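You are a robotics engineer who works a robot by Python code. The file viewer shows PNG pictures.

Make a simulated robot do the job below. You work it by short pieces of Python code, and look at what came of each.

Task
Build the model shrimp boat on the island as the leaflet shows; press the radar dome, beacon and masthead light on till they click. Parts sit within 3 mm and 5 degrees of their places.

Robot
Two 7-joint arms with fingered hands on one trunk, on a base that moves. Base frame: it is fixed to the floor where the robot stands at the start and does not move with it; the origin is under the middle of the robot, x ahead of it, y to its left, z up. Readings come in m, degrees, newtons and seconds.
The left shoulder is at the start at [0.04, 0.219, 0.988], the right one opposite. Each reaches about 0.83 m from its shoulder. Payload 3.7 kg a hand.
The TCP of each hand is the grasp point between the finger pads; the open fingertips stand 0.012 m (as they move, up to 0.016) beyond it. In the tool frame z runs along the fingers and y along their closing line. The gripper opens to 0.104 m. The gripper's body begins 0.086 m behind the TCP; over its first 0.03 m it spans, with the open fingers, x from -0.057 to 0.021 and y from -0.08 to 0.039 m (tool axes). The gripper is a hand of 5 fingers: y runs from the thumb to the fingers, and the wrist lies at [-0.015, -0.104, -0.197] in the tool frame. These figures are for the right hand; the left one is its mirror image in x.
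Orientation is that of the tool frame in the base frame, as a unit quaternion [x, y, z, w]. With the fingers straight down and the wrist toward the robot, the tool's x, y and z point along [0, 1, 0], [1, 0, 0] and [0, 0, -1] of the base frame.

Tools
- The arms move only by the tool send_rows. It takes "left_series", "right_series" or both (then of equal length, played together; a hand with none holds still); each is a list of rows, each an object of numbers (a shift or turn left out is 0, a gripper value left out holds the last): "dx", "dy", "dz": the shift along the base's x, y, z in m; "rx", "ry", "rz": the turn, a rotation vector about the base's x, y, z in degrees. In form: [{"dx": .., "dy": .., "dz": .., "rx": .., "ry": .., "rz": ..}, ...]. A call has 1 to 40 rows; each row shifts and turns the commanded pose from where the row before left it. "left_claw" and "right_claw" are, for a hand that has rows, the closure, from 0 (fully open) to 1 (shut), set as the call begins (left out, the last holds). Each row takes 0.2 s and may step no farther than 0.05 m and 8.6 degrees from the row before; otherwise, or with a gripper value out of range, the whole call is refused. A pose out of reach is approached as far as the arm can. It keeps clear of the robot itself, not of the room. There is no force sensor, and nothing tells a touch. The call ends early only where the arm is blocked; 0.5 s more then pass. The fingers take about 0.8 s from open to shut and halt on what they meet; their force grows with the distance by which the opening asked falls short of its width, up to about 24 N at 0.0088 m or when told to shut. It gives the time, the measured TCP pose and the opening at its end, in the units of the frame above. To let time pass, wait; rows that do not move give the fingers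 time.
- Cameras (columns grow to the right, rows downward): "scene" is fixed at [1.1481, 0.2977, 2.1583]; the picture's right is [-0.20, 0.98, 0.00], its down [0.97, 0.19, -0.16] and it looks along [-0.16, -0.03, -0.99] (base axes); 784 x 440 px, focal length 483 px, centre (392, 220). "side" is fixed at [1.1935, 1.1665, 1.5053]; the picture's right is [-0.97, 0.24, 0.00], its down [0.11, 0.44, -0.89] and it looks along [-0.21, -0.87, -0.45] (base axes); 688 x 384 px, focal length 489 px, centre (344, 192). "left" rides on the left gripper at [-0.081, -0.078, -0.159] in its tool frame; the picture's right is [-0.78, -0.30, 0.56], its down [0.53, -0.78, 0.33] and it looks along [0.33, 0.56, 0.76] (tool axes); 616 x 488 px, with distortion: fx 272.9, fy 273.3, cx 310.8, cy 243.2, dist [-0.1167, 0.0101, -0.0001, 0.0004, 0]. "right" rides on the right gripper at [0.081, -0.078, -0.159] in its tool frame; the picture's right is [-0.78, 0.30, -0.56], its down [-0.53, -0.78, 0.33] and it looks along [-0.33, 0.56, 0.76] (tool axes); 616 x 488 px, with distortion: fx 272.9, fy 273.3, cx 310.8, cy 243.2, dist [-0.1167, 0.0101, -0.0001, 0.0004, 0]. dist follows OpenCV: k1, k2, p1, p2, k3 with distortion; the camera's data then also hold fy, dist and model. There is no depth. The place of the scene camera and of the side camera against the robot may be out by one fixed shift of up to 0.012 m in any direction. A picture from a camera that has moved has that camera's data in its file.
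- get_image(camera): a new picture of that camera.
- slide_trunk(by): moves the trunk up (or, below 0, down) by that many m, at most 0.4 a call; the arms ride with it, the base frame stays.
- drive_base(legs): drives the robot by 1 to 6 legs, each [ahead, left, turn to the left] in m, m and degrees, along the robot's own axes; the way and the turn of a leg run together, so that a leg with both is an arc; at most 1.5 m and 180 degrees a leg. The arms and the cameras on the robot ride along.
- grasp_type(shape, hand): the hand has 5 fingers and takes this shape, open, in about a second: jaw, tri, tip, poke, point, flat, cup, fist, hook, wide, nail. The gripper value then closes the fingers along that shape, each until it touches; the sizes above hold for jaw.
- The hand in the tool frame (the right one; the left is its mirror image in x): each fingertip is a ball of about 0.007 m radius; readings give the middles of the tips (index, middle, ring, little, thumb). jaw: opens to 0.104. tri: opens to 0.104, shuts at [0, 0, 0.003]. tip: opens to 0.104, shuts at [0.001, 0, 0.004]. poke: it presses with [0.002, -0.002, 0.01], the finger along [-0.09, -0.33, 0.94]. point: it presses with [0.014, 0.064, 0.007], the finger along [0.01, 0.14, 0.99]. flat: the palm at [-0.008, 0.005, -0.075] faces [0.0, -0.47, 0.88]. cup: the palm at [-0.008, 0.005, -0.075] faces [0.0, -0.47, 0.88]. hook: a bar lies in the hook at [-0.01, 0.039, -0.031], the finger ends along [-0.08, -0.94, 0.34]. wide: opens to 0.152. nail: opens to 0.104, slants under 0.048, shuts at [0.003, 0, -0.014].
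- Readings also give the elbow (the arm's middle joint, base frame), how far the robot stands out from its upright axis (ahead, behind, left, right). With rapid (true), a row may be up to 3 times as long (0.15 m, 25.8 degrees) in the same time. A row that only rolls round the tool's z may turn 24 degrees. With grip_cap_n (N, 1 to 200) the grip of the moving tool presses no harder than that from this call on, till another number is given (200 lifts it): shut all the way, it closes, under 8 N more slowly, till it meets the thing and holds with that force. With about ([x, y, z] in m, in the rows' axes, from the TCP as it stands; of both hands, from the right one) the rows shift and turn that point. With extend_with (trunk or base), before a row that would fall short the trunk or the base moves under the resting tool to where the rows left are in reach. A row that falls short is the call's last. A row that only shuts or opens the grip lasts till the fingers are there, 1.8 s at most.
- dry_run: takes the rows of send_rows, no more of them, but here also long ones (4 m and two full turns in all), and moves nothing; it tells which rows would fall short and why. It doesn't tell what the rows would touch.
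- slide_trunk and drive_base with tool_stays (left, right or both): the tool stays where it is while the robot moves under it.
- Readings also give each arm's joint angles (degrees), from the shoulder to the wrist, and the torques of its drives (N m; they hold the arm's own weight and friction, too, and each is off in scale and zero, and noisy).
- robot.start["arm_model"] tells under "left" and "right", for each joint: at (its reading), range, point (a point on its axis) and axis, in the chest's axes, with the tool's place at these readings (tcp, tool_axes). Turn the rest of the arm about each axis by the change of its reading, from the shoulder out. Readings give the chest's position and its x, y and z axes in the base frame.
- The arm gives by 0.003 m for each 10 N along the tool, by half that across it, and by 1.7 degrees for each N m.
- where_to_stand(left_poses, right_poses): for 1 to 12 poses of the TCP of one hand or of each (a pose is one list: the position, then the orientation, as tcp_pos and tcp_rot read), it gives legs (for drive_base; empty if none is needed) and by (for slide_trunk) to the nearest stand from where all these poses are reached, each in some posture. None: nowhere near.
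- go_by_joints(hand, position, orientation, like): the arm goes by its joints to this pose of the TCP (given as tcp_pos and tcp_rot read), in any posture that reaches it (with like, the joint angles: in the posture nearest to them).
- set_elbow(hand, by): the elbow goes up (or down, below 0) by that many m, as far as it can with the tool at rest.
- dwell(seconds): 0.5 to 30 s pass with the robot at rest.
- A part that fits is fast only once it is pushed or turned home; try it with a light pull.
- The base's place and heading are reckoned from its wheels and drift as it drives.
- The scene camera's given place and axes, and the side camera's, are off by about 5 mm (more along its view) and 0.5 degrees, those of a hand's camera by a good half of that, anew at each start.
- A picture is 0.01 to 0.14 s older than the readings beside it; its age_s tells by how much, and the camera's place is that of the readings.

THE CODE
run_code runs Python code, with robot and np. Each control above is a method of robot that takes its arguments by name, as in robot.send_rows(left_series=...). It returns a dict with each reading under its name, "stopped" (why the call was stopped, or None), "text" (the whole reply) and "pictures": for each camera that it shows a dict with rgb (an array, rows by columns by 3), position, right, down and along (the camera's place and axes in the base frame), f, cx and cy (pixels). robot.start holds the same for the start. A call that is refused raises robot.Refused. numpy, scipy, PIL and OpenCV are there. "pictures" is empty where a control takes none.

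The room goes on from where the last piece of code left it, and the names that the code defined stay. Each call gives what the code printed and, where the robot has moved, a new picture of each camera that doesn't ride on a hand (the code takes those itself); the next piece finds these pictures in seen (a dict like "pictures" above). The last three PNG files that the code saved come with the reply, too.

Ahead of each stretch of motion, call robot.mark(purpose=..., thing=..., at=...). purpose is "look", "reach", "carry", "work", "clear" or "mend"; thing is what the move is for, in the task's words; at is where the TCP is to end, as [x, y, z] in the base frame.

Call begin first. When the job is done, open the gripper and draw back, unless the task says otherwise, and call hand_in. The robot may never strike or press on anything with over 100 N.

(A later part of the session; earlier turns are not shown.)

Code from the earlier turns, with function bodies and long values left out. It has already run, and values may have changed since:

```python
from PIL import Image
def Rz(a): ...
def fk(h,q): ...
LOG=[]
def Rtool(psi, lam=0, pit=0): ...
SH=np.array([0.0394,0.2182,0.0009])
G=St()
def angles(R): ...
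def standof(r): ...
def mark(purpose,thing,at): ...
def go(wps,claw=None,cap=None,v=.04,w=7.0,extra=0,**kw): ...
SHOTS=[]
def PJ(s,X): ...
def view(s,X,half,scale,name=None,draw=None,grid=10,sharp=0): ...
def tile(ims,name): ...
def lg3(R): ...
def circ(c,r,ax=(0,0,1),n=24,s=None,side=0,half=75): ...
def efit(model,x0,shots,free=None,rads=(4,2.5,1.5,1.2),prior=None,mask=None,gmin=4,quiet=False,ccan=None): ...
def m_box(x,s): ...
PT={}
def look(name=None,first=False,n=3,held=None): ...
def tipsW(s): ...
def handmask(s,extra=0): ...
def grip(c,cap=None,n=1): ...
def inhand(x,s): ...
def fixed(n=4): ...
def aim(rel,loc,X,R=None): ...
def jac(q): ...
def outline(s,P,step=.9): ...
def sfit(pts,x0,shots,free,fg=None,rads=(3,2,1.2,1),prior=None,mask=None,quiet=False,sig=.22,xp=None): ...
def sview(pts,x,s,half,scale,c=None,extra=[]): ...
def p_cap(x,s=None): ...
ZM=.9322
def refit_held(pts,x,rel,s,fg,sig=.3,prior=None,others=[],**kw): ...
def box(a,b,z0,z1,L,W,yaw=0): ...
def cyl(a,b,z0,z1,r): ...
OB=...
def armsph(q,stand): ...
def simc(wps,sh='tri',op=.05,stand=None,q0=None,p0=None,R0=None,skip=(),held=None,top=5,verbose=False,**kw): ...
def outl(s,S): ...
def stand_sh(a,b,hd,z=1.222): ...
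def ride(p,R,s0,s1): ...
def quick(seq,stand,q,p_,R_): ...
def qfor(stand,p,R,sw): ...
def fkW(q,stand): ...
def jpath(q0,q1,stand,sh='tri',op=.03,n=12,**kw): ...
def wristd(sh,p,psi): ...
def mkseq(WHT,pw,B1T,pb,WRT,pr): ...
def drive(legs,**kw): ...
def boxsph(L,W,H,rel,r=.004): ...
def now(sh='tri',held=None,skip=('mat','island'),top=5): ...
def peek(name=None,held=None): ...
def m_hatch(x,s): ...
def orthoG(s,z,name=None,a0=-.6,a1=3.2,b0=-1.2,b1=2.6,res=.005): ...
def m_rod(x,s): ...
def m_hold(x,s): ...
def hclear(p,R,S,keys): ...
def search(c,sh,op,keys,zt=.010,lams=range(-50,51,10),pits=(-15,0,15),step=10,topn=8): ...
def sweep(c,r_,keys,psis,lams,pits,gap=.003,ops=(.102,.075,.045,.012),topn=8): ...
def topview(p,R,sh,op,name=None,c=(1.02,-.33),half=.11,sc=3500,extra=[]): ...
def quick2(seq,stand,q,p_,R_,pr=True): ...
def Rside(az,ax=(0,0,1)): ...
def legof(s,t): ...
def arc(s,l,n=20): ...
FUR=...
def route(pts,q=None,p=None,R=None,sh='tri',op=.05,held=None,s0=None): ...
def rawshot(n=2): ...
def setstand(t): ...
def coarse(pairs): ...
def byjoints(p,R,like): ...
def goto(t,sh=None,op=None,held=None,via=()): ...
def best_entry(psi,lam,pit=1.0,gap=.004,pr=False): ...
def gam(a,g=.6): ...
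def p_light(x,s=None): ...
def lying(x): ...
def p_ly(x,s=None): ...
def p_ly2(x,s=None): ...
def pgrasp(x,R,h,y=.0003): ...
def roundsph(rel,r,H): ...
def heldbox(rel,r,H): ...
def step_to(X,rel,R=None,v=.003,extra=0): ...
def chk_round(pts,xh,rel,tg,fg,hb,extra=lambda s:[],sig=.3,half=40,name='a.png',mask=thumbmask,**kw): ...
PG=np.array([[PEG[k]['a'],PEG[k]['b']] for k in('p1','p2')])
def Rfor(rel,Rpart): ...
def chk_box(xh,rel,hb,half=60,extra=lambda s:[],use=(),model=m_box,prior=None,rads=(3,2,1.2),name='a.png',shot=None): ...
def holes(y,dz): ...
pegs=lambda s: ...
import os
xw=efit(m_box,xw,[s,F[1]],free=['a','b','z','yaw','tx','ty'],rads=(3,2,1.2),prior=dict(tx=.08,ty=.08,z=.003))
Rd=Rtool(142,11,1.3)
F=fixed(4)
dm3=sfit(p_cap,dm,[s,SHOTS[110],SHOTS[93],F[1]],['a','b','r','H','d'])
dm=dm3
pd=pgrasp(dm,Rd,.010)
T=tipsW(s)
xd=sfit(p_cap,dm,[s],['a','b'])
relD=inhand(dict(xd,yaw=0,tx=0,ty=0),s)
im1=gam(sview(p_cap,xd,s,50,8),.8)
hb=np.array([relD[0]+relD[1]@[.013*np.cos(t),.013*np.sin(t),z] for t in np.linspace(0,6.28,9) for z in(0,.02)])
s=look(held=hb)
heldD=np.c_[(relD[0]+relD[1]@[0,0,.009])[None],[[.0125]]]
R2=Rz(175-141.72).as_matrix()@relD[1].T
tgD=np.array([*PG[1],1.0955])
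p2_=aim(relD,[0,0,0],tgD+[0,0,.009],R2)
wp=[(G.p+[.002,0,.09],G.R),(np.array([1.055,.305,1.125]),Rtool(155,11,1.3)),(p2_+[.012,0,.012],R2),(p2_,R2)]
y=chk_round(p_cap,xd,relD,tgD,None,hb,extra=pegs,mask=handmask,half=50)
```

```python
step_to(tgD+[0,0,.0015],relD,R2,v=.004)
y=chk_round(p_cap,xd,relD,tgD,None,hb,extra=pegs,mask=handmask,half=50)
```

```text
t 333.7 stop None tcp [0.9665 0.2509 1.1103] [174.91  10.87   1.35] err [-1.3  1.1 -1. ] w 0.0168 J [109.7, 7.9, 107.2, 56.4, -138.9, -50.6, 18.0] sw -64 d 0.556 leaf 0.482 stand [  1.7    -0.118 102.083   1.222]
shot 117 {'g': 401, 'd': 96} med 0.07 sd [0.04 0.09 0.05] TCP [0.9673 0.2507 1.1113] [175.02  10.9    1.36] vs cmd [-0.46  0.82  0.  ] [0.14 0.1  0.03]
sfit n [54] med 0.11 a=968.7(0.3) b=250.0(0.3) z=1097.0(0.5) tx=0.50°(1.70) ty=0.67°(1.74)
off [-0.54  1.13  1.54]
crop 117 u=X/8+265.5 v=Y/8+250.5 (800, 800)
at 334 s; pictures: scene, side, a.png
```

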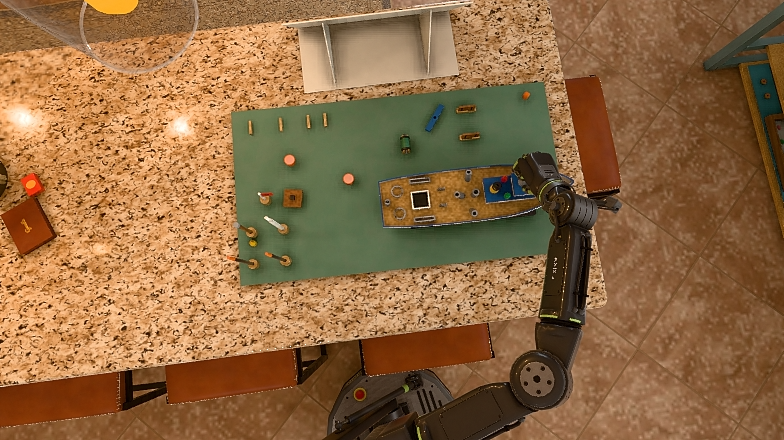

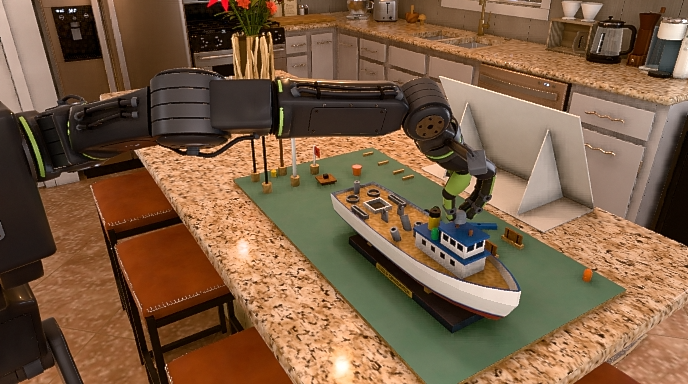

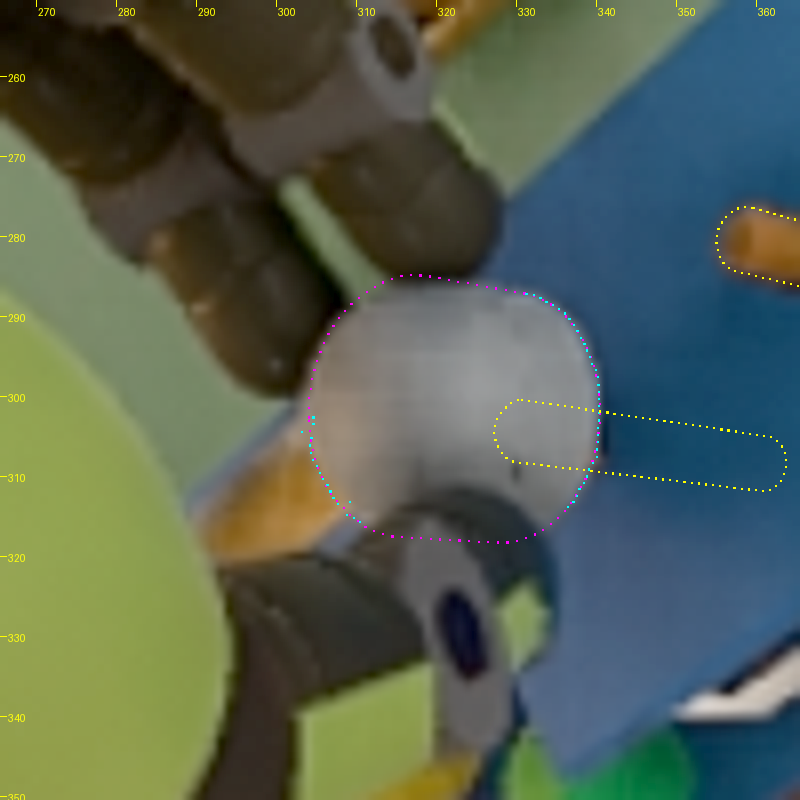

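```python
p0=G.p.copy()
go([(p0+[.0005,-.0008,-.001],G.R),(p0+[.0005,-.0007,-.0055],G.R)],v=.0025)
y=chk_round(p_cap,xd,relD,tgD,None,hb,extra=pegs,mask=handmask,half=50);print(G.last['left_joint torques'] if 'left_joint torques' in G.last else [k for k in G.last])
```

```text
t 334.8 stop None tcp [0.9685 0.2489 1.1053] [175.    10.88   1.36] err [ 0.7 -1.  -0.5] w 0.0168 J [109.3, 7.7, 107.4, 57.2, -138.4, -49.8, 17.8] sw -64 d 0.555 leaf 0.480 stand [  1.7    -0.118 102.082   1.222]
shot 118 {'g': 416, 'd': 105} med 0.07 sd [0.04 0.08 0.04] TCP [0.9674 0.2494 1.1057] [175.03  10.9    1.34] vs cmd [-0.41 -0.6  -0.08] [-0.   -0.02  0.  ]
sfit n [53] med 0.09 a=968.9(0.3) b=248.6(0.3) z=1091.7(0.5) tx=-0.28°(1.62) ty=1.08°(1.78)
off [-0.4  -0.22 -3.79]
crop 118 u=X/8+265.5 v=Y/8+250.5 (800, 800)
[16.42, -1.98, -5.75, -2.16, -0.36, 0.66, 0.0]
at 335 s; pictures: scene, side, a.png
```

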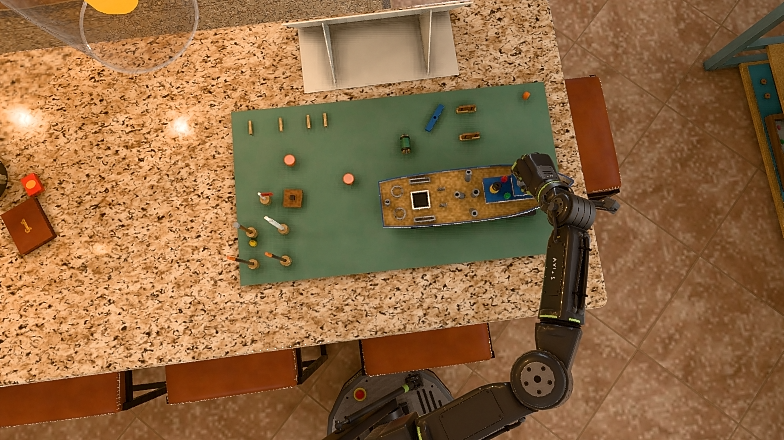

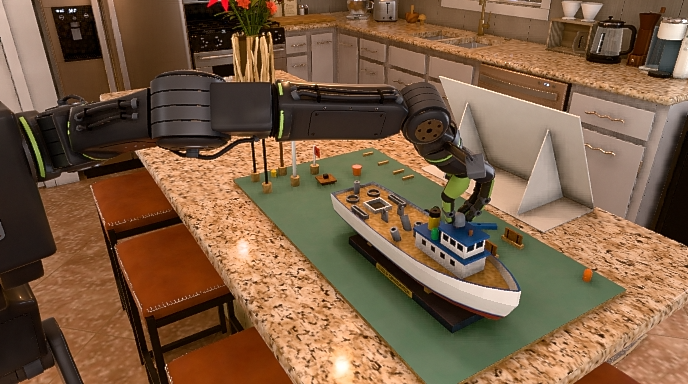

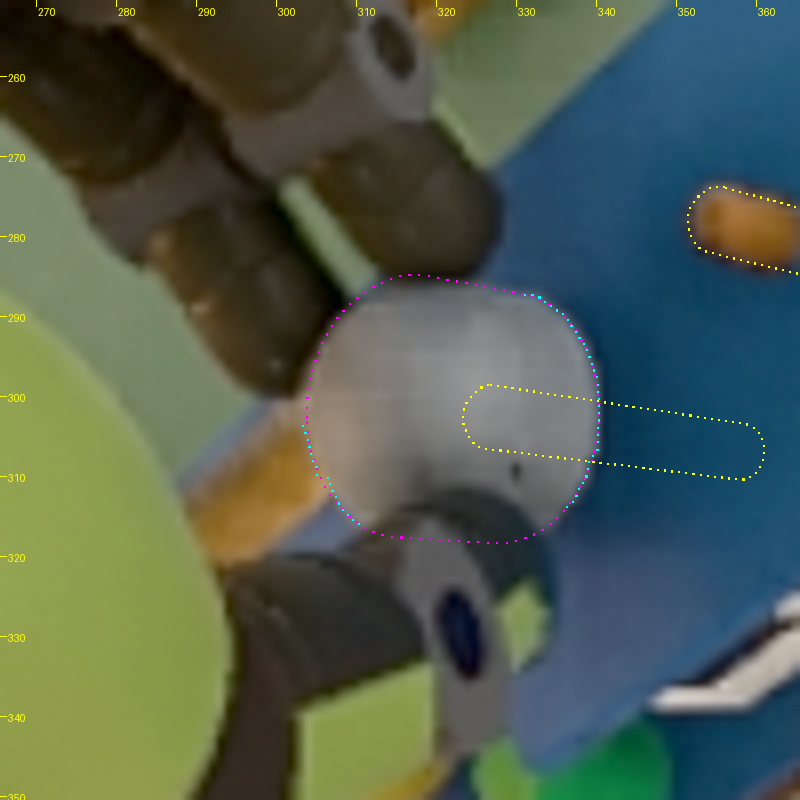

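```python
mark('work','radar dome',G.p-[0,0,.0065])
z0=G.p[2];zc=z0-.0075
go([(G.p+[.0003,0,-.0075],G.R)],v=.0025,claw=1,cap=18)
y=chk_round(p_cap,xd,relD,[*PG[1],1.0855],None,hb,extra=pegs,mask=handmask,half=50);print(G.last['left_joint torques'],'lag',(G.p[2]-zc)*1e3,G.last['left_fingertips'])
```

```text
t 336.3 stop None tcp [0.9682 0.25   1.1009] [174.98  10.93   1.6 ] err [0.4 0.6 2.7] w 0.013 J [108.7, 7.5, 107.4, 57.6, -137.9, -49.2, 17.8] sw -64 d 0.554 leaf 0.480 stand [  1.7    -0.118 102.084   1.223]
shot 119 {'g': 416, 'd': 101} med 0.07 sd [0.04 0.08 0.04] TCP [0.9684 0.249  1.1016] [175.01  10.9    1.54] vs cmd [ 0.63 -0.32  3.34] [ 0.02  0.19 -0.01]
sfit n [47] med 0.14 a=969.4(0.3) b=248.5(0.3) z=1086.9(0.6) tx=-0.93°(1.89) ty=-0.15°(1.82)
off [ 0.11 -0.32  1.41]
crop 119 u=X/8+265.5 v=Y/8+249.5 (800, 800)
[13.89, -1.72, -3.93, -2.06, 0.02, 0.16, 0.11] lag 3.3416737183897816 [[-0.0091, 0.012, 0.0035], [0.0081, 0.0103, 0.0035], [0.025, -0.0043, -0.0652], [0.0367, -0.0056, -0.0697], [0.0006, -0.0163, 0.0022]]
at 336 s; pictures: scene, side, a.png
```

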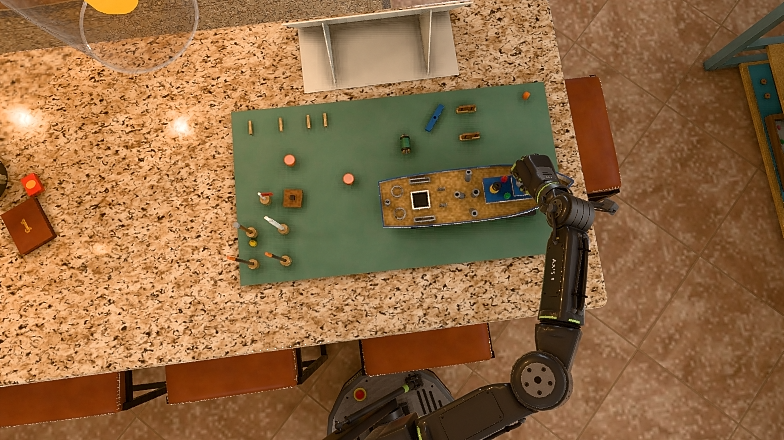

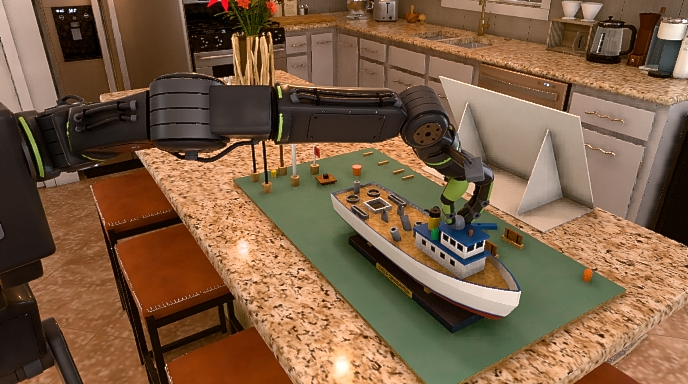

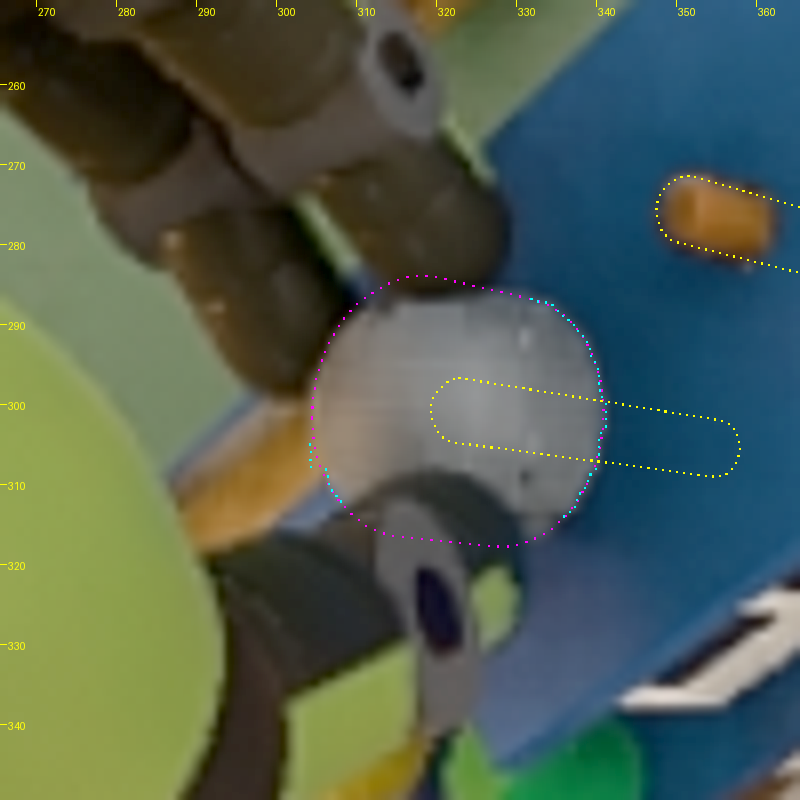

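```python
zc-=.003;sA=SHOTS[-1]
go([(G.p+[0,0,-.003],G.R)],v=.0015)
y=chk_round(p_cap,xd,relD,[*PG[1],1.0855],None,hb,extra=pegs,mask=handmask,half=50);print(G.last['left_joint torques'],'lag',(G.p[2]-zc)*1e3,G.last['left_fingertips'])
```

```text
t 337.2 stop None tcp [0.9681 0.2497 1.1008] [174.99  11.2    1.39] err [-0.3  0.6  2.2] w 0.013 J [108.5, 7.7, 107.3, 57.1, -138.0, -49.6, 17.8] sw -64 d 0.555 leaf 0.479 stand [  1.7    -0.118 102.083   1.222]
shot 120 {'g': 418, 'd': 100} med 0.06 sd [0.04 0.08 0.04] TCP [0.9682 0.2488 1.1015] [174.97  11.09   1.43] vs cmd [-0.13 -0.29  2.94] [-0.2  -0.09 -0.04]
sfit n [46] med 0.16 a=969.3(0.4) b=248.5(0.4) z=1086.7(0.6) tx=-1.02°(1.89) ty=0.97°(1.98)
off [-0.   -0.36  1.24]
crop 120 u=X/8+266.5 v=Y/8+249.5 (800, 800)
[11.59, -1.28, -1.78, -1.4, 0.53, -0.09, -0.01] lag 6.285164385260611 [[-0.0091, 0.012, 0.0035], [0.0081, 0.0103, 0.0035], [0.0247, -0.0033, -0.0655], [0.0371, -0.0054, -0.0716], [0.0006, -0.0163, 0.0022]]
at 337 s; pictures: scene, side, a.png
```

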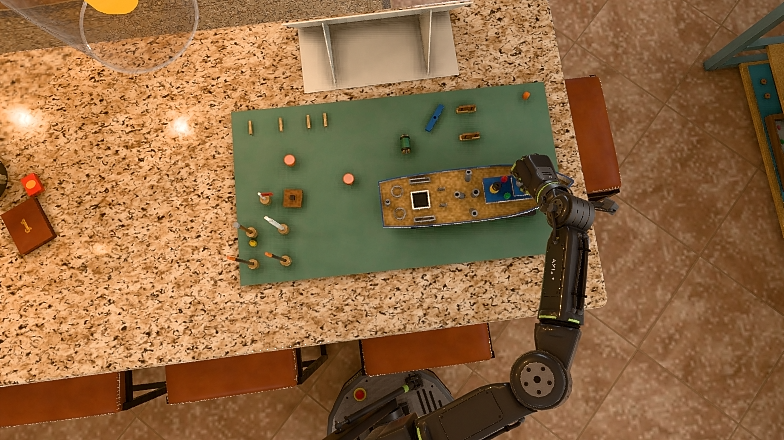

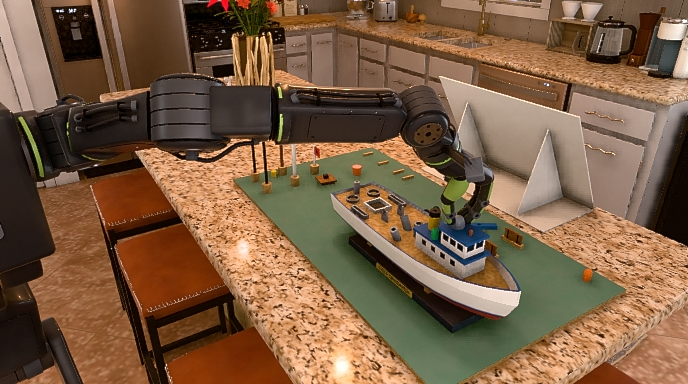

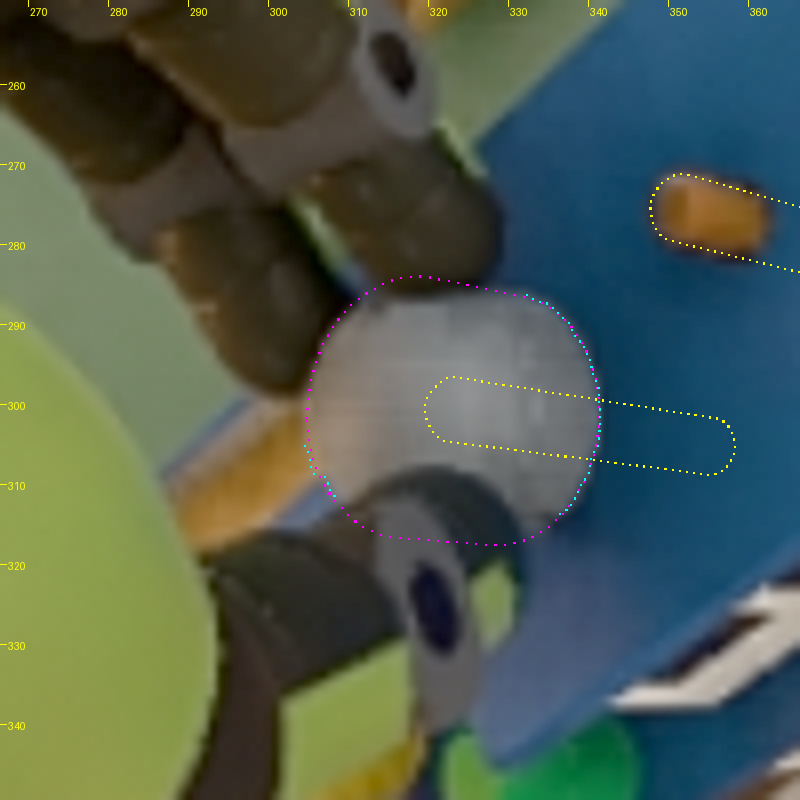

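```python
def jac_(q,stand):
    q=np.array(q,float);p0,R0=fk('left',q)[:2];J=np.zeros((6,7))
    for i in range(7):
        e=np.zeros(7);e[i]=.01;p1,R1=fk('left',q+e)[:2];J[:3,i]=(p1-p0)/np.radians(.01);J[3:,i]=lg3(R1@R0.T)/np.radians(.01)
    M=Rz(stand[2]).as_matrix();J[:3]=M@J[:3];J[3:]=M@J[3:];return J
def force(r,r0):
    J=jac_(r['left_joint angles'],standof(r));dt=np.array(r['left_joint torques'])-r0['left_joint torques']
    f=np.linalg.lstsq(J[:3].T,dt,rcond=None)[0];return np.round(f,1),np.round(dt@J[2]/(J[2]@J[2]),1)
for r in LOG[-3:]: print(force(r,LOG[-4]))
F=fixed(6);s=SHOTS[-1]
xw2=efit(m_box,xw,[SHOTS[111],SHOTS[116],F[1]],free=['a','b','z','yaw'],rads=(2,1.2),prior=dict(z=.003))
tile([gam(view(F[1],[*PG[1],1.09],16,24),.8),gam(view(s,[*PG[0],1.09],20,20,draw=[circ(*PG[0],1.085,.0034) if 0 else np.array([[PG[0][0]+.0034*np.cos(t),PG[0][1]+.0034*np.sin(t),1.085] for t in np.linspace(0,6.28,40)])]),.7)],'a.png')
```

```text
(array([ 1.1, -0.5,  1.6]), np.float64(1.3))
(array([ 0.4,  1. , -3.9]), np.float64(-3.7))
(array([ 0.1,  2.1, -9.5]), np.float64(-8.9))
fit n [71, 57, 79] med 0.26 a=970.2(0.1) b=264.2(0.1) z=1086.7(0.2) yaw=-90.00°(0.18)
crop side* u=X/24+440.5 v=Y/24+207.5 (768, 768)
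crop 120 u=X/20+334.5 v=Y/20+255.5 (800, 800)
at 337 s; pictures: a.png
```

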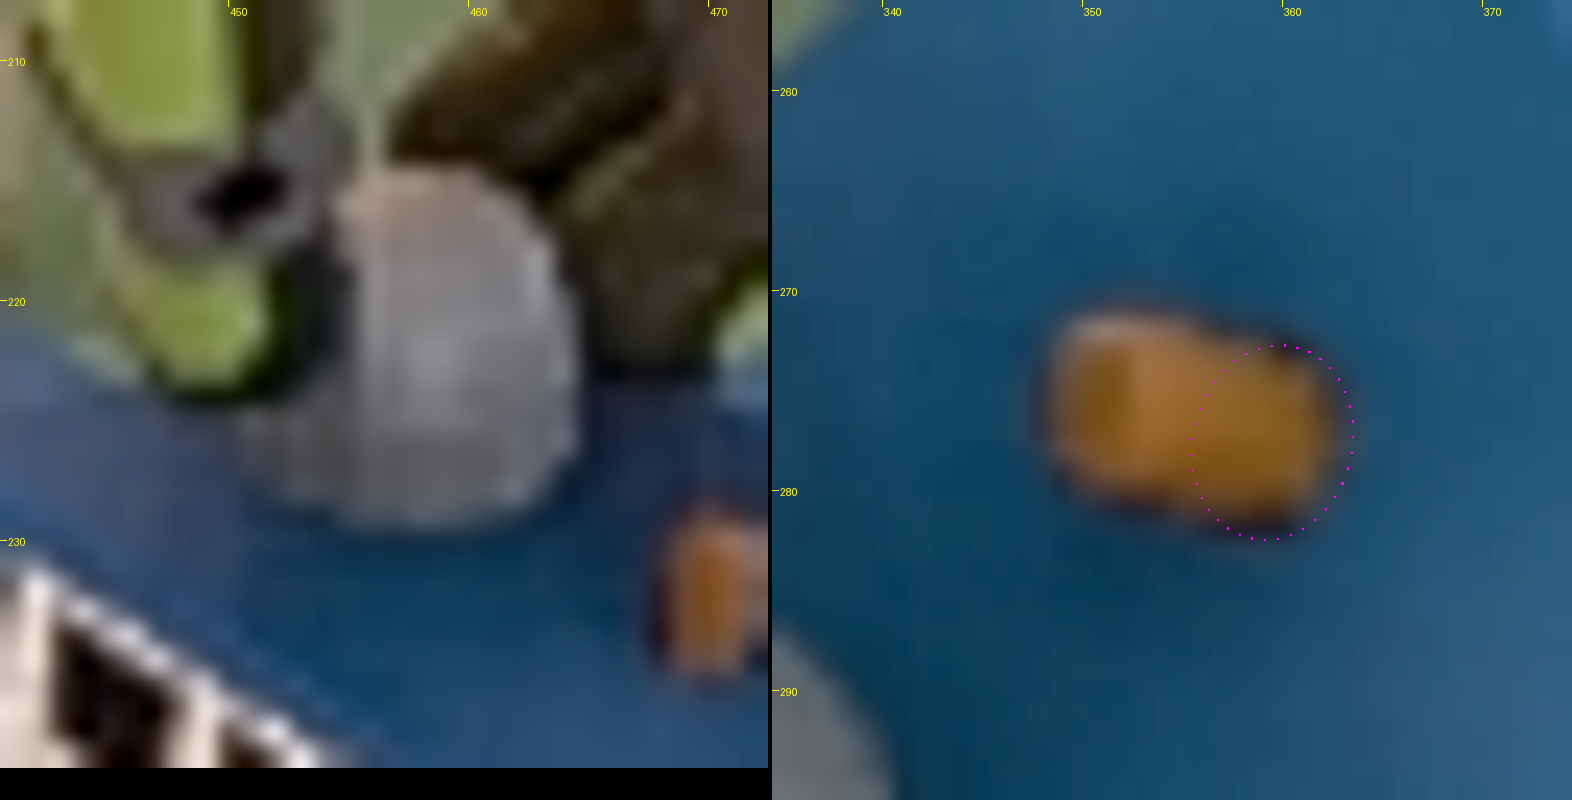

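```python
r00=LOG[-4]
zc-=.004
go([(G.p+[0,0,-.004],G.R)],v=.002)
y=chk_round(p_cap,xd,relD,[*PG[1],1.0855],None,hb,extra=pegs,mask=handmask,half=50);print(force(G.last,r00),'lag',(G.p[2]-zc)*1e3,G.last['left_fingertips'])
```

```text
t 338.3 stop None tcp [0.9682 0.2498 1.1006] [174.79  11.08   1.77] err [0.  1.  3.1] w 0.0131 J [108.1, 7.8, 107.1, 56.8, -137.8, -49.5, 18.0] sw -65 d 0.556 leaf 0.479 stand [  1.7    -0.118 102.083   1.222]
shot 121 {'g': 416, 'd': 100} med 0.07 sd [0.04 0.08 0.04] TCP [0.9683 0.2488 1.1013] [174.92  11.15   1.7 ] vs cmd [0.1  0.06 3.75] [-0.04  0.28 -0.05]
sfit n [48] med 0.22 a=969.2(0.4) b=248.5(0.4) z=1086.6(0.6) tx=-1.39°(1.97) ty=0.44°(2.00)
off [-0.08 -0.4   1.08]
crop 121 u=X/8+266.5 v=Y/8+248.5 (800, 800)
(array([  0.9,   2.7, -14. ]), np.float64(-13.3)) lag 10.03191305611395 [[-0.0091, 0.012, 0.0035], [0.0081, 0.0103, 0.0035], [0.0247, -0.0033, -0.0655], [0.0371, -0.0054, -0.0716], [0.0006, -0.0163, 0.0022]]
at 338 s; pictures: scene, side, a.png
```

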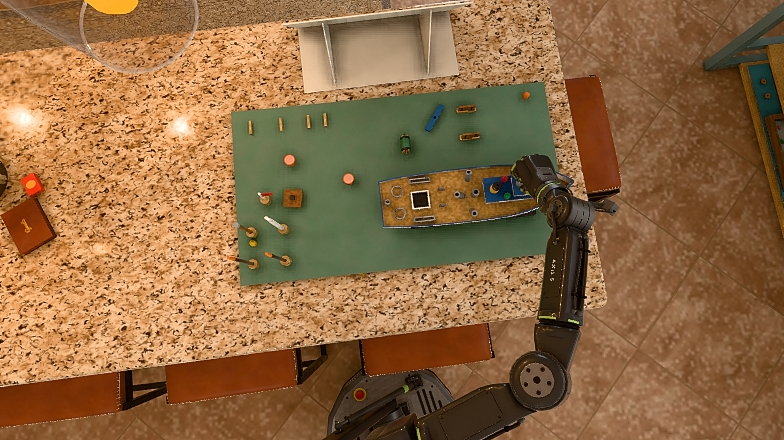

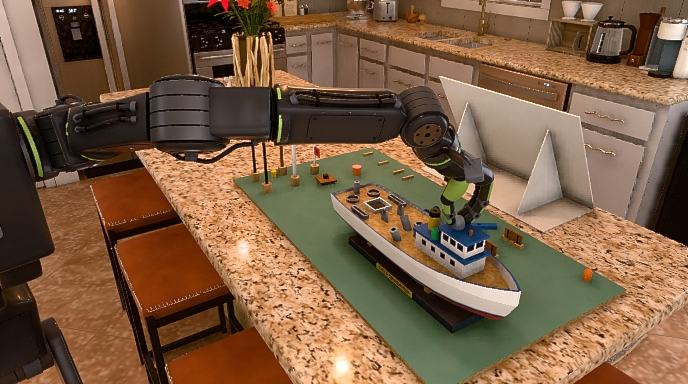

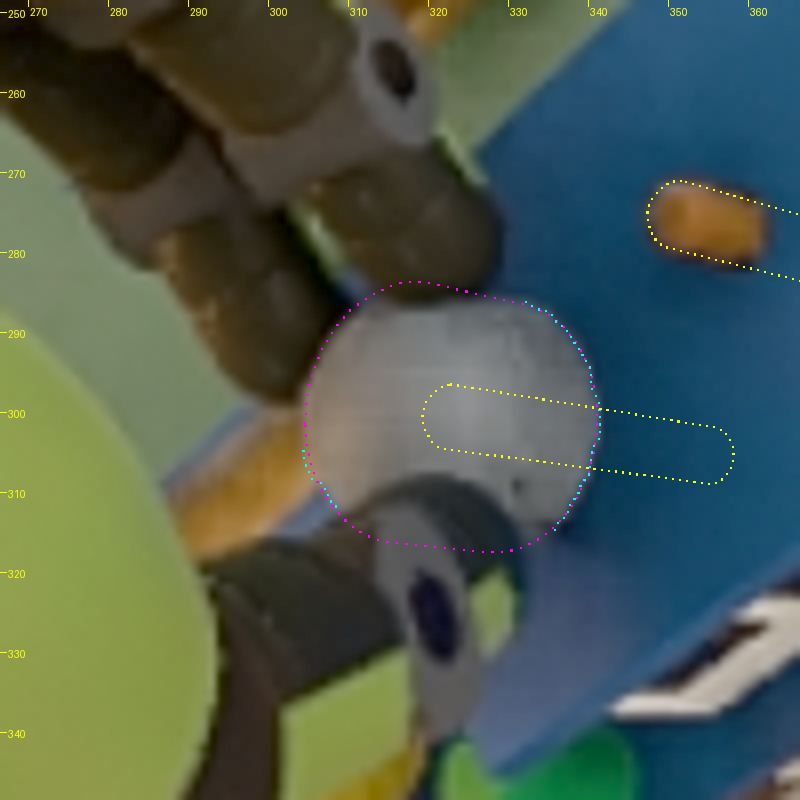

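```python
go([(G.p+[0,0,.0092],G.R)],v=.005)
s=look(held=hb);print(force(G.last,r00));zA=G.p[2]
grip(1,2,n=2)
go([(G.p+[0,0,.006],G.R)],v=.002)
s=look(held=hb);s['em']=handmask(s);print(force(G.last,r00),'rose',(G.p[2]-zA)*1e3,G.last['left_fingertips'])
xs=dict(xd,a=PG[1][0],b=PG[1][1],z=1.0866);F=fixed(4)
tile([gam(view(s,[*PG[1],1.095],50,8,draw=[outline(s,p_cap(xs,s),1.2)[0]]),.7),gam(view(F[1],[*PG[1],1.09],16,24,draw=[outline(F[1],p_cap(xs,F[1]),.5)[0]]),.8)],'a.png')
```

```text
t 339.2 stop None tcp [0.9682 0.2499 1.1013] [175.02  11.14   1.14] err [-0.1  1.1 -9.2] w 0.0128 J [108.5, 7.8, 106.9, 56.9, -137.5, -50.2, 17.5] sw -65 d 0.555 leaf 0.480 stand [  1.7    -0.118 101.984   1.222]
shot 122 {'g': 421, 'd': 103} med 0.06 sd [0.04 0.08 0.04] TCP [0.9683 0.2489 1.102 ] [174.98  11.15   1.01] vs cmd [-0.04  0.07 -8.5 ] [-0.06 -0.68  0.06]
(array([ 1.6,  0.2, -1. ]), np.float64(-1.2))
t 340.1 stop None tcp [0.9684 0.2502 1.1012] [175.02  11.14   1.14] err [ 0.1  1.3 -0.8] w 0.0147 J [108.6, 7.8, 106.9, 56.9, -137.5, -50.2, 17.5] sw -65 d 0.555 leaf 0.479 stand [  1.7    -0.118 102.084   1.222]
tips [[-0.0088, 0.0131, 0.0038], [0.0092, 0.0114, 0.0046], [0.0251, -0.0044, -0.0626], [0.0372, -0.0069, -0.0689], [-0.0007, -0.0169, 0.0026]]
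t 341.7 stop None tcp [0.9679 0.2499 1.1061] [175.02  11.14   1.14] err [-0.4  1.1 -1.9] w 0.014 J [108.9, 7.7, 106.5, 56.8, -137.4, -50.6, 17.4] sw -65 d 0.556 leaf 0.480 stand [  1.7    -0.118 102.084   1.222]
shot 123 {'g': 419, 'd': 101} med 0.07 sd [0.04 0.08 0.04] TCP [0.9679 0.2494 1.1063] [175.    11.04   1.09] vs cmd [-0.41  0.56 -1.66] [0.12 0.07 0.02]
(array([ 1.5, -0.4,  1. ]), np.float64(0.6)) rose 4.3427602205659 [[-0.0084, 0.0115, 0.0039], [0.0092, 0.0114, 0.0046], [0.024, -0.0051, -0.0589], [0.0377, -0.0086, -0.0649], [-0.0004, -0.016, 0.0022]]
crop 123 u=X/8+274.5 v=Y/8+251.5 (800, 800)
crop side* u=X/24+440.5 v=Y/24+207.5 (768, 768)
at 342 s; pictures: scene, side, a.png
```

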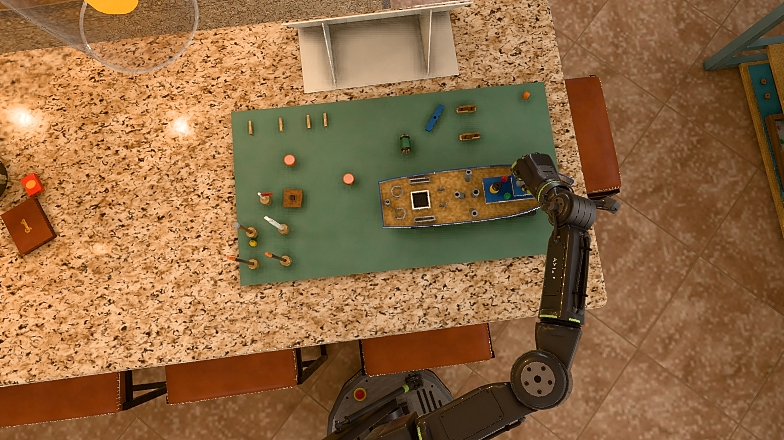

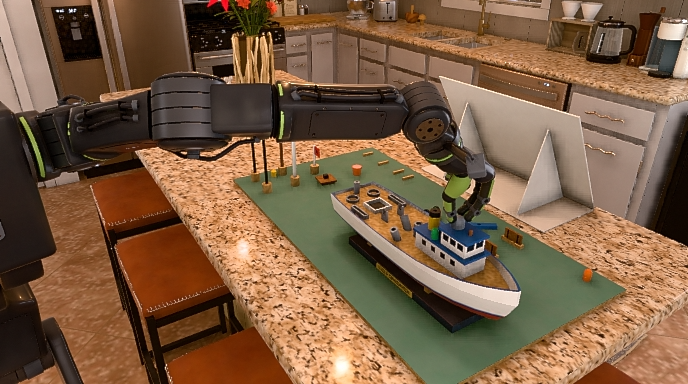

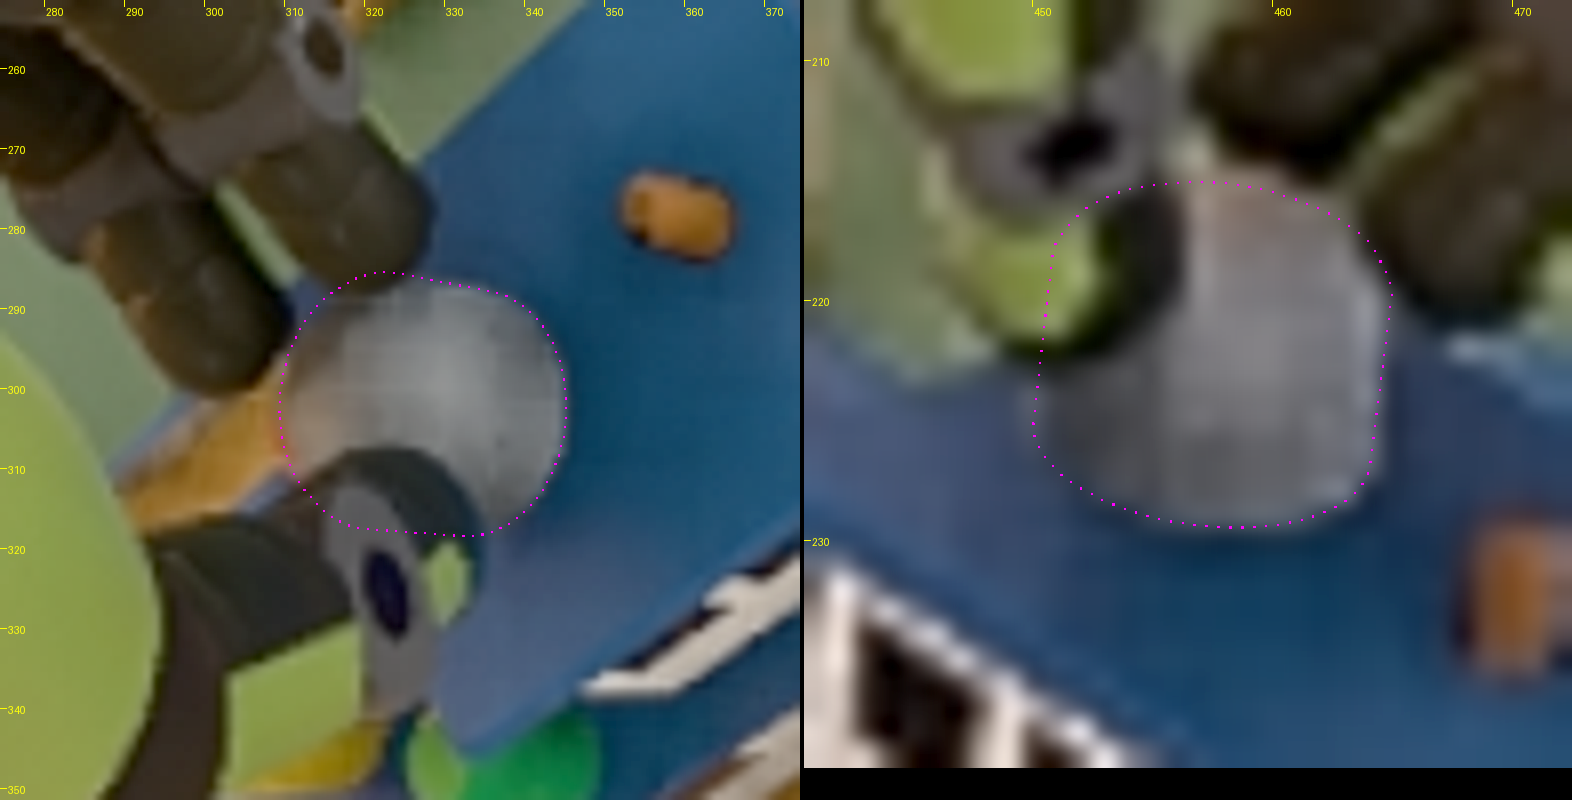

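```python
OB['dome']=cyl(*PG[1],1.0865,1.106,.0115);OB['whroof']=box(.9696,.264,1.08,1.0865,.052,.066)
for k,v in FUR.items(): print(k,v[0],np.round(v[1],3),np.round(v[3],3) if v[0]=='box' else v[2:])
print({k:v for k,v in G.last.items() if k not in('text','pictures')})
```

```text
isl box [ 0.819 -1.2    0.5  ] [0.441 1.665 0.5  ]
endstool box [0.73 0.55 0.5 ] [0.22 0.17 0.5 ]
st1 box [1.3   0.012 0.5  ] [0.13 0.21 0.5 ]
st2 box [ 1.3   -0.575  0.5  ] [0.13  0.205 0.5  ]
table box [1.15 2.   0.5 ] [0.95 0.5  0.5 ]
counter box [-1.03 -0.5   0.5 ] [0.5 2.  0.5]
{'stopped': None, 'time_s': 341.7, 'left_tcp_pos': [0.816, 0.5098, 1.1061], 'left_tcp_rot': [0.772, -0.628, 0.069, 0.069], 'left_gripper_width': 0.014, 'left_shape': 'tri', 'left_fingertips': [[-0.0084, 0.0115, 0.0039], [0.0092, 0.0114, 0.0046], [0.024, -0.0051, -0.0589], [0.0377, -0.0086, -0.0649], [-0.0004, -0.016, 0.0022]], 'left_joint angles': [108.9, 7.7, 106.5, 56.8, -137.4, -50.6, 17.4], 'left_joint torques': [16.21, -1.89, -5.33, -2.32, -0.36, 0.31, 0.0], 'left_elbow': [1.2129, 0.5291, 1.3182], 'right_tcp_pos': [1.4841, 0.7897, 1.2554], 'right_tcp_rot': [-0.213, 0.939, 0.181, -0.202], 'right_gripper_width': 0.1039, 'right_shape': 'jaw', 'right_fingertips': [[0.006, 0.0578, 0.0034], [-0.0106, 0.0592, 0.0043], [-0.0278, 0.0592, 0.0], [-0.0427, 0.0569, -0.0189], [-0.0004, -0.059, 0.0017]], 'right_joint angles': [130.1, 45.6, -94.8, 134.8, -118.2, 77.8, -73.9], 'right_joint torques': [9.49, -2.72, 4.22, -4.84, -1.15, -0.06, -0.13], 'right_elbow': [1.8932, 0.7735, 1.3727], "left joints allow a turn about the tool's z of": [80.0, -30.0], 'trunk travel left (down, up)': [-0.459, 0.012], 'robot x, y, heading': [1.6231, 0.367, 118.7], 'stands out': [0.557, 0.298, 0.689, 0.495], 'chest position': [1.6176, 0.3697, 1.222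], 'chest axes': [[-0.4781, 0.8783, -0.0025], [-0.8783, -0.4781, -0.0007], [-0.0018, 0.0019, 1.0]]}
at 342 s; pictures: none, as the robot has not moved
```

```python
print(OB['leaf'],SH)
pu=G.p+[0,0,.09];q,_,_=simc([(pu,G.R)],'tri',.035,skip=('mat','island','dome'))
Cst=(1.475,.515,130,1.222)
L=route([(1.72,.27,112),Cst[:3]],q=q,p=pu,R=G.R,op=.035)
p1_,R1_=ride(pu,G.R,standof(G.last),Cst);print(p1_,angles(R1_))
be=PT['beacon'];Rb=Rtool(187,0,1.3);pb=pgrasp(dict(be,z=ZM),Rb,.0115)
q2,_,_=simc([(pb+[0,0,.08],Rb),(pb,Rb)],'tri',.03,stand=Cst,q0=q,p0=p1_,R0=R1_,skip=('mat','island','beacon'))
Rb2=Rtool(185,0,1.3);pb2=pgrasp(dict(a=PG[0][0],b=PG[0][1],z=1.0865),Rb2,.0115)
q3,_,_=simc([(pb+[0,0,.05],Rb),(np.array([.86,.31,1.125]),Rb),(pb2+[0,0,.025],Rb2),(pb2,Rb2)],'tri',.014,stand=Cst,q0=q2,p0=pb,R0=Rb,skip=('mat','island','beacon','p1'))
F=fixed(2);tile([view(F[0],[560,330],(224,110),3,grid=50)],'a.png')
```

```text
('fn', <function dleafW at 0x7f948c6c6840>) [0.0394 0.2182 0.0009]
rows 4 margin [ 55.  32.  41.  41.  23.  51. 153.] dmax 0.583 end q [ 115.   12.  102.   43. -141.  -64.   19.] sw -65 | whroof/index@0 15.2 p2/thumb@0 17.3 wh/index@0 21.9 p1/index@0 25.0 green/thumb@0 35.1
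[ 0.365 -0.132  9.916] base centre to st1 0.270 | arm ('dome', 'index') 80 hand ends [0.94 0.51 1.2 ]
[ 0.338  0.084 18.   ] base centre to isl 0.221 | arm ('hull', 'middle') 165 hand ends [0.66 0.5  1.2 ]
[0.6558 0.4964 1.1963] [-157.08   11.04    1.09]
rows 9 margin [ 27.  33.   5.  51.  24.  58. 124.] dmax 0.565 end q [ 140.   49.  142.   85. -136.    3.  -48.] sw 4 | door1/little@8 83.0 whroof/fore@8 95.5 wh/fore@8 103.6 hull/wrist@8 108.4 cabin/wrist@8 112.3
rows 11 margin [-26.  30.   8.   5.  18. 106. 110.] dmax 0.475 end q [ 196.   12.  102.  139. -146.    2.  -62.] sw 19 | whroof/thumb@10 4.5 dome/middle@10 5.5 wh/thumb@10 11.0 p2/middle@10 14.2 cabin/thumb@10 36.8
crop scene* u=X/3+335.5 v=Y/3+219.5 (1344, 660)
at 342 s; pictures: a.png
```

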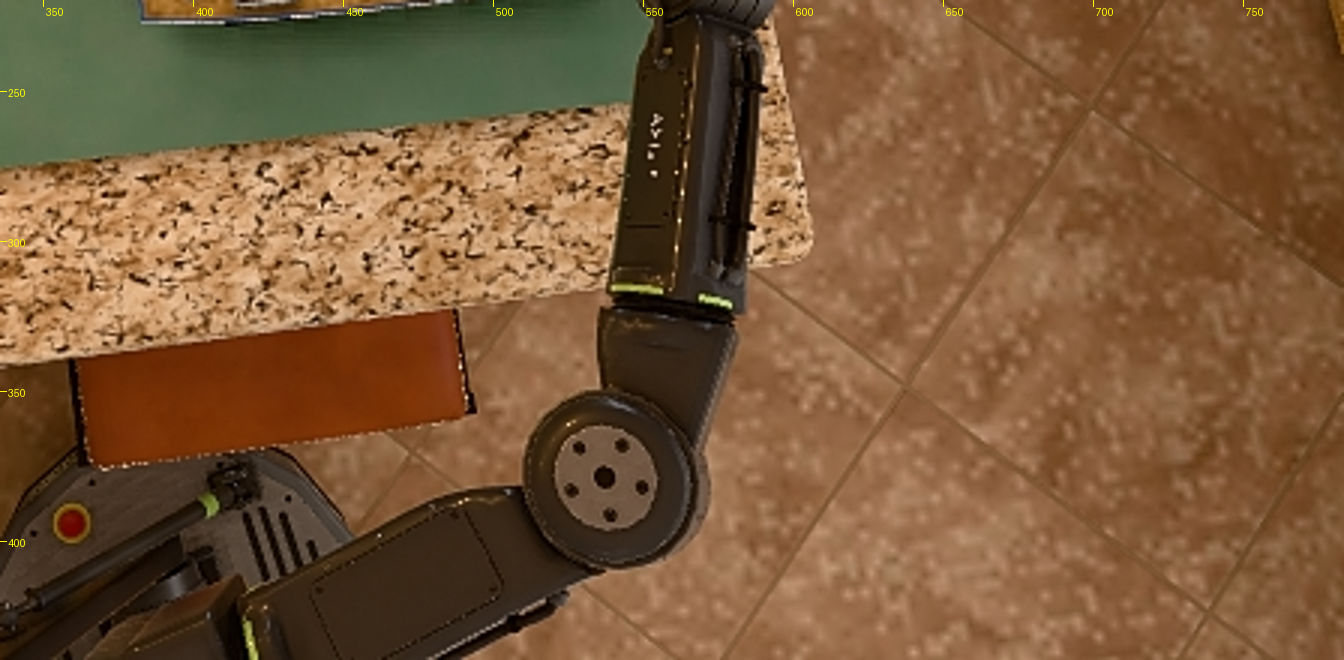

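```python
def seenin(c,n=30,m=20):
    L=[]
    for s in SHOTS:
        if s.get('bad'): continue
        v=s['Rc']@(np.array(c)-s['C'])
        if v[2]>0:
            u=PJ(s,np.array(c)[None])[0]
            if m<u[0]<616-m and m<u[1]<488-m and np.hypot(v[0],v[1])/v[2]<1.6 and handmask(s)[int(u[1]),int(u[0])]>0: L.append((round(float(np.linalg.norm(v)),3),s['id'],tuple(np.round(u).astype(int).tolist()),tuple(np.round(s['C'],2).tolist())))
    return sorted(L)[:n]
for l in seenin([.795,.01,.95],40): print(l)
```

```text
(0.351, 101, (457, 213), (0.95, 0.04, 1.26))
(0.429, 2, (571, 209), (0.66, 0.15, 1.33))
(0.43, 1, (573, 209), (0.66, 0.15, 1.33))
(0.508, 59, (169, 183), (0.71, -0.47, 1.11))
(0.517, 58, (184, 191), (0.71, -0.46, 1.14))
(0.523, 64, (167, 145), (0.92, -0.48, 1.08))
(0.526, 63, (171, 148), (0.92, -0.48, 1.09))
(0.529, 65, (178, 151), (0.91, -0.48, 1.1))
(0.535, 0, (389, 182), (0.49, 0.12, 1.38))
(0.538, 62, (191, 161), (0.92, -0.48, 1.13))
at 342 s; pictures: none, as the robot has not moved
```

View /tmp/leafR.png

```text
The path /tmp/leafR.png does not exist. Please provide a valid path.
```

```python
print(os.getcwd())
cw=[.795,.01,.95];F=fixed(6)
tile([gam(view(SHOTS[101],cw,30,10),.75),gam(view(SHOTS[2],cw,25,12),.75),gam(view(SHOTS[59],cw,25,12),.75)],'a.png')
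gam(view(SHOTS[101],[.9694,.05,1.03],(130,130),5.5),.8).save('b.png')
im=Image.open('leafR.png');print(im.size);im.save('l.png')
```

```text
/workdir/runs/start0
crop 101 u=X/10+425.5 v=Y/10+182.5 (600, 600)
crop 2 u=X/12+544.5 v=Y/12+182.5 (600, 600)
crop 59 u=X/12+142.5 v=Y/12+157.5 (600, 600)
crop 101 u=X/5.5+385.5 v=Y/5.5+256.5 (1265, 1270)
(1400, 1400)
at 342 s; pictures: a.png, b.png, l.png
```

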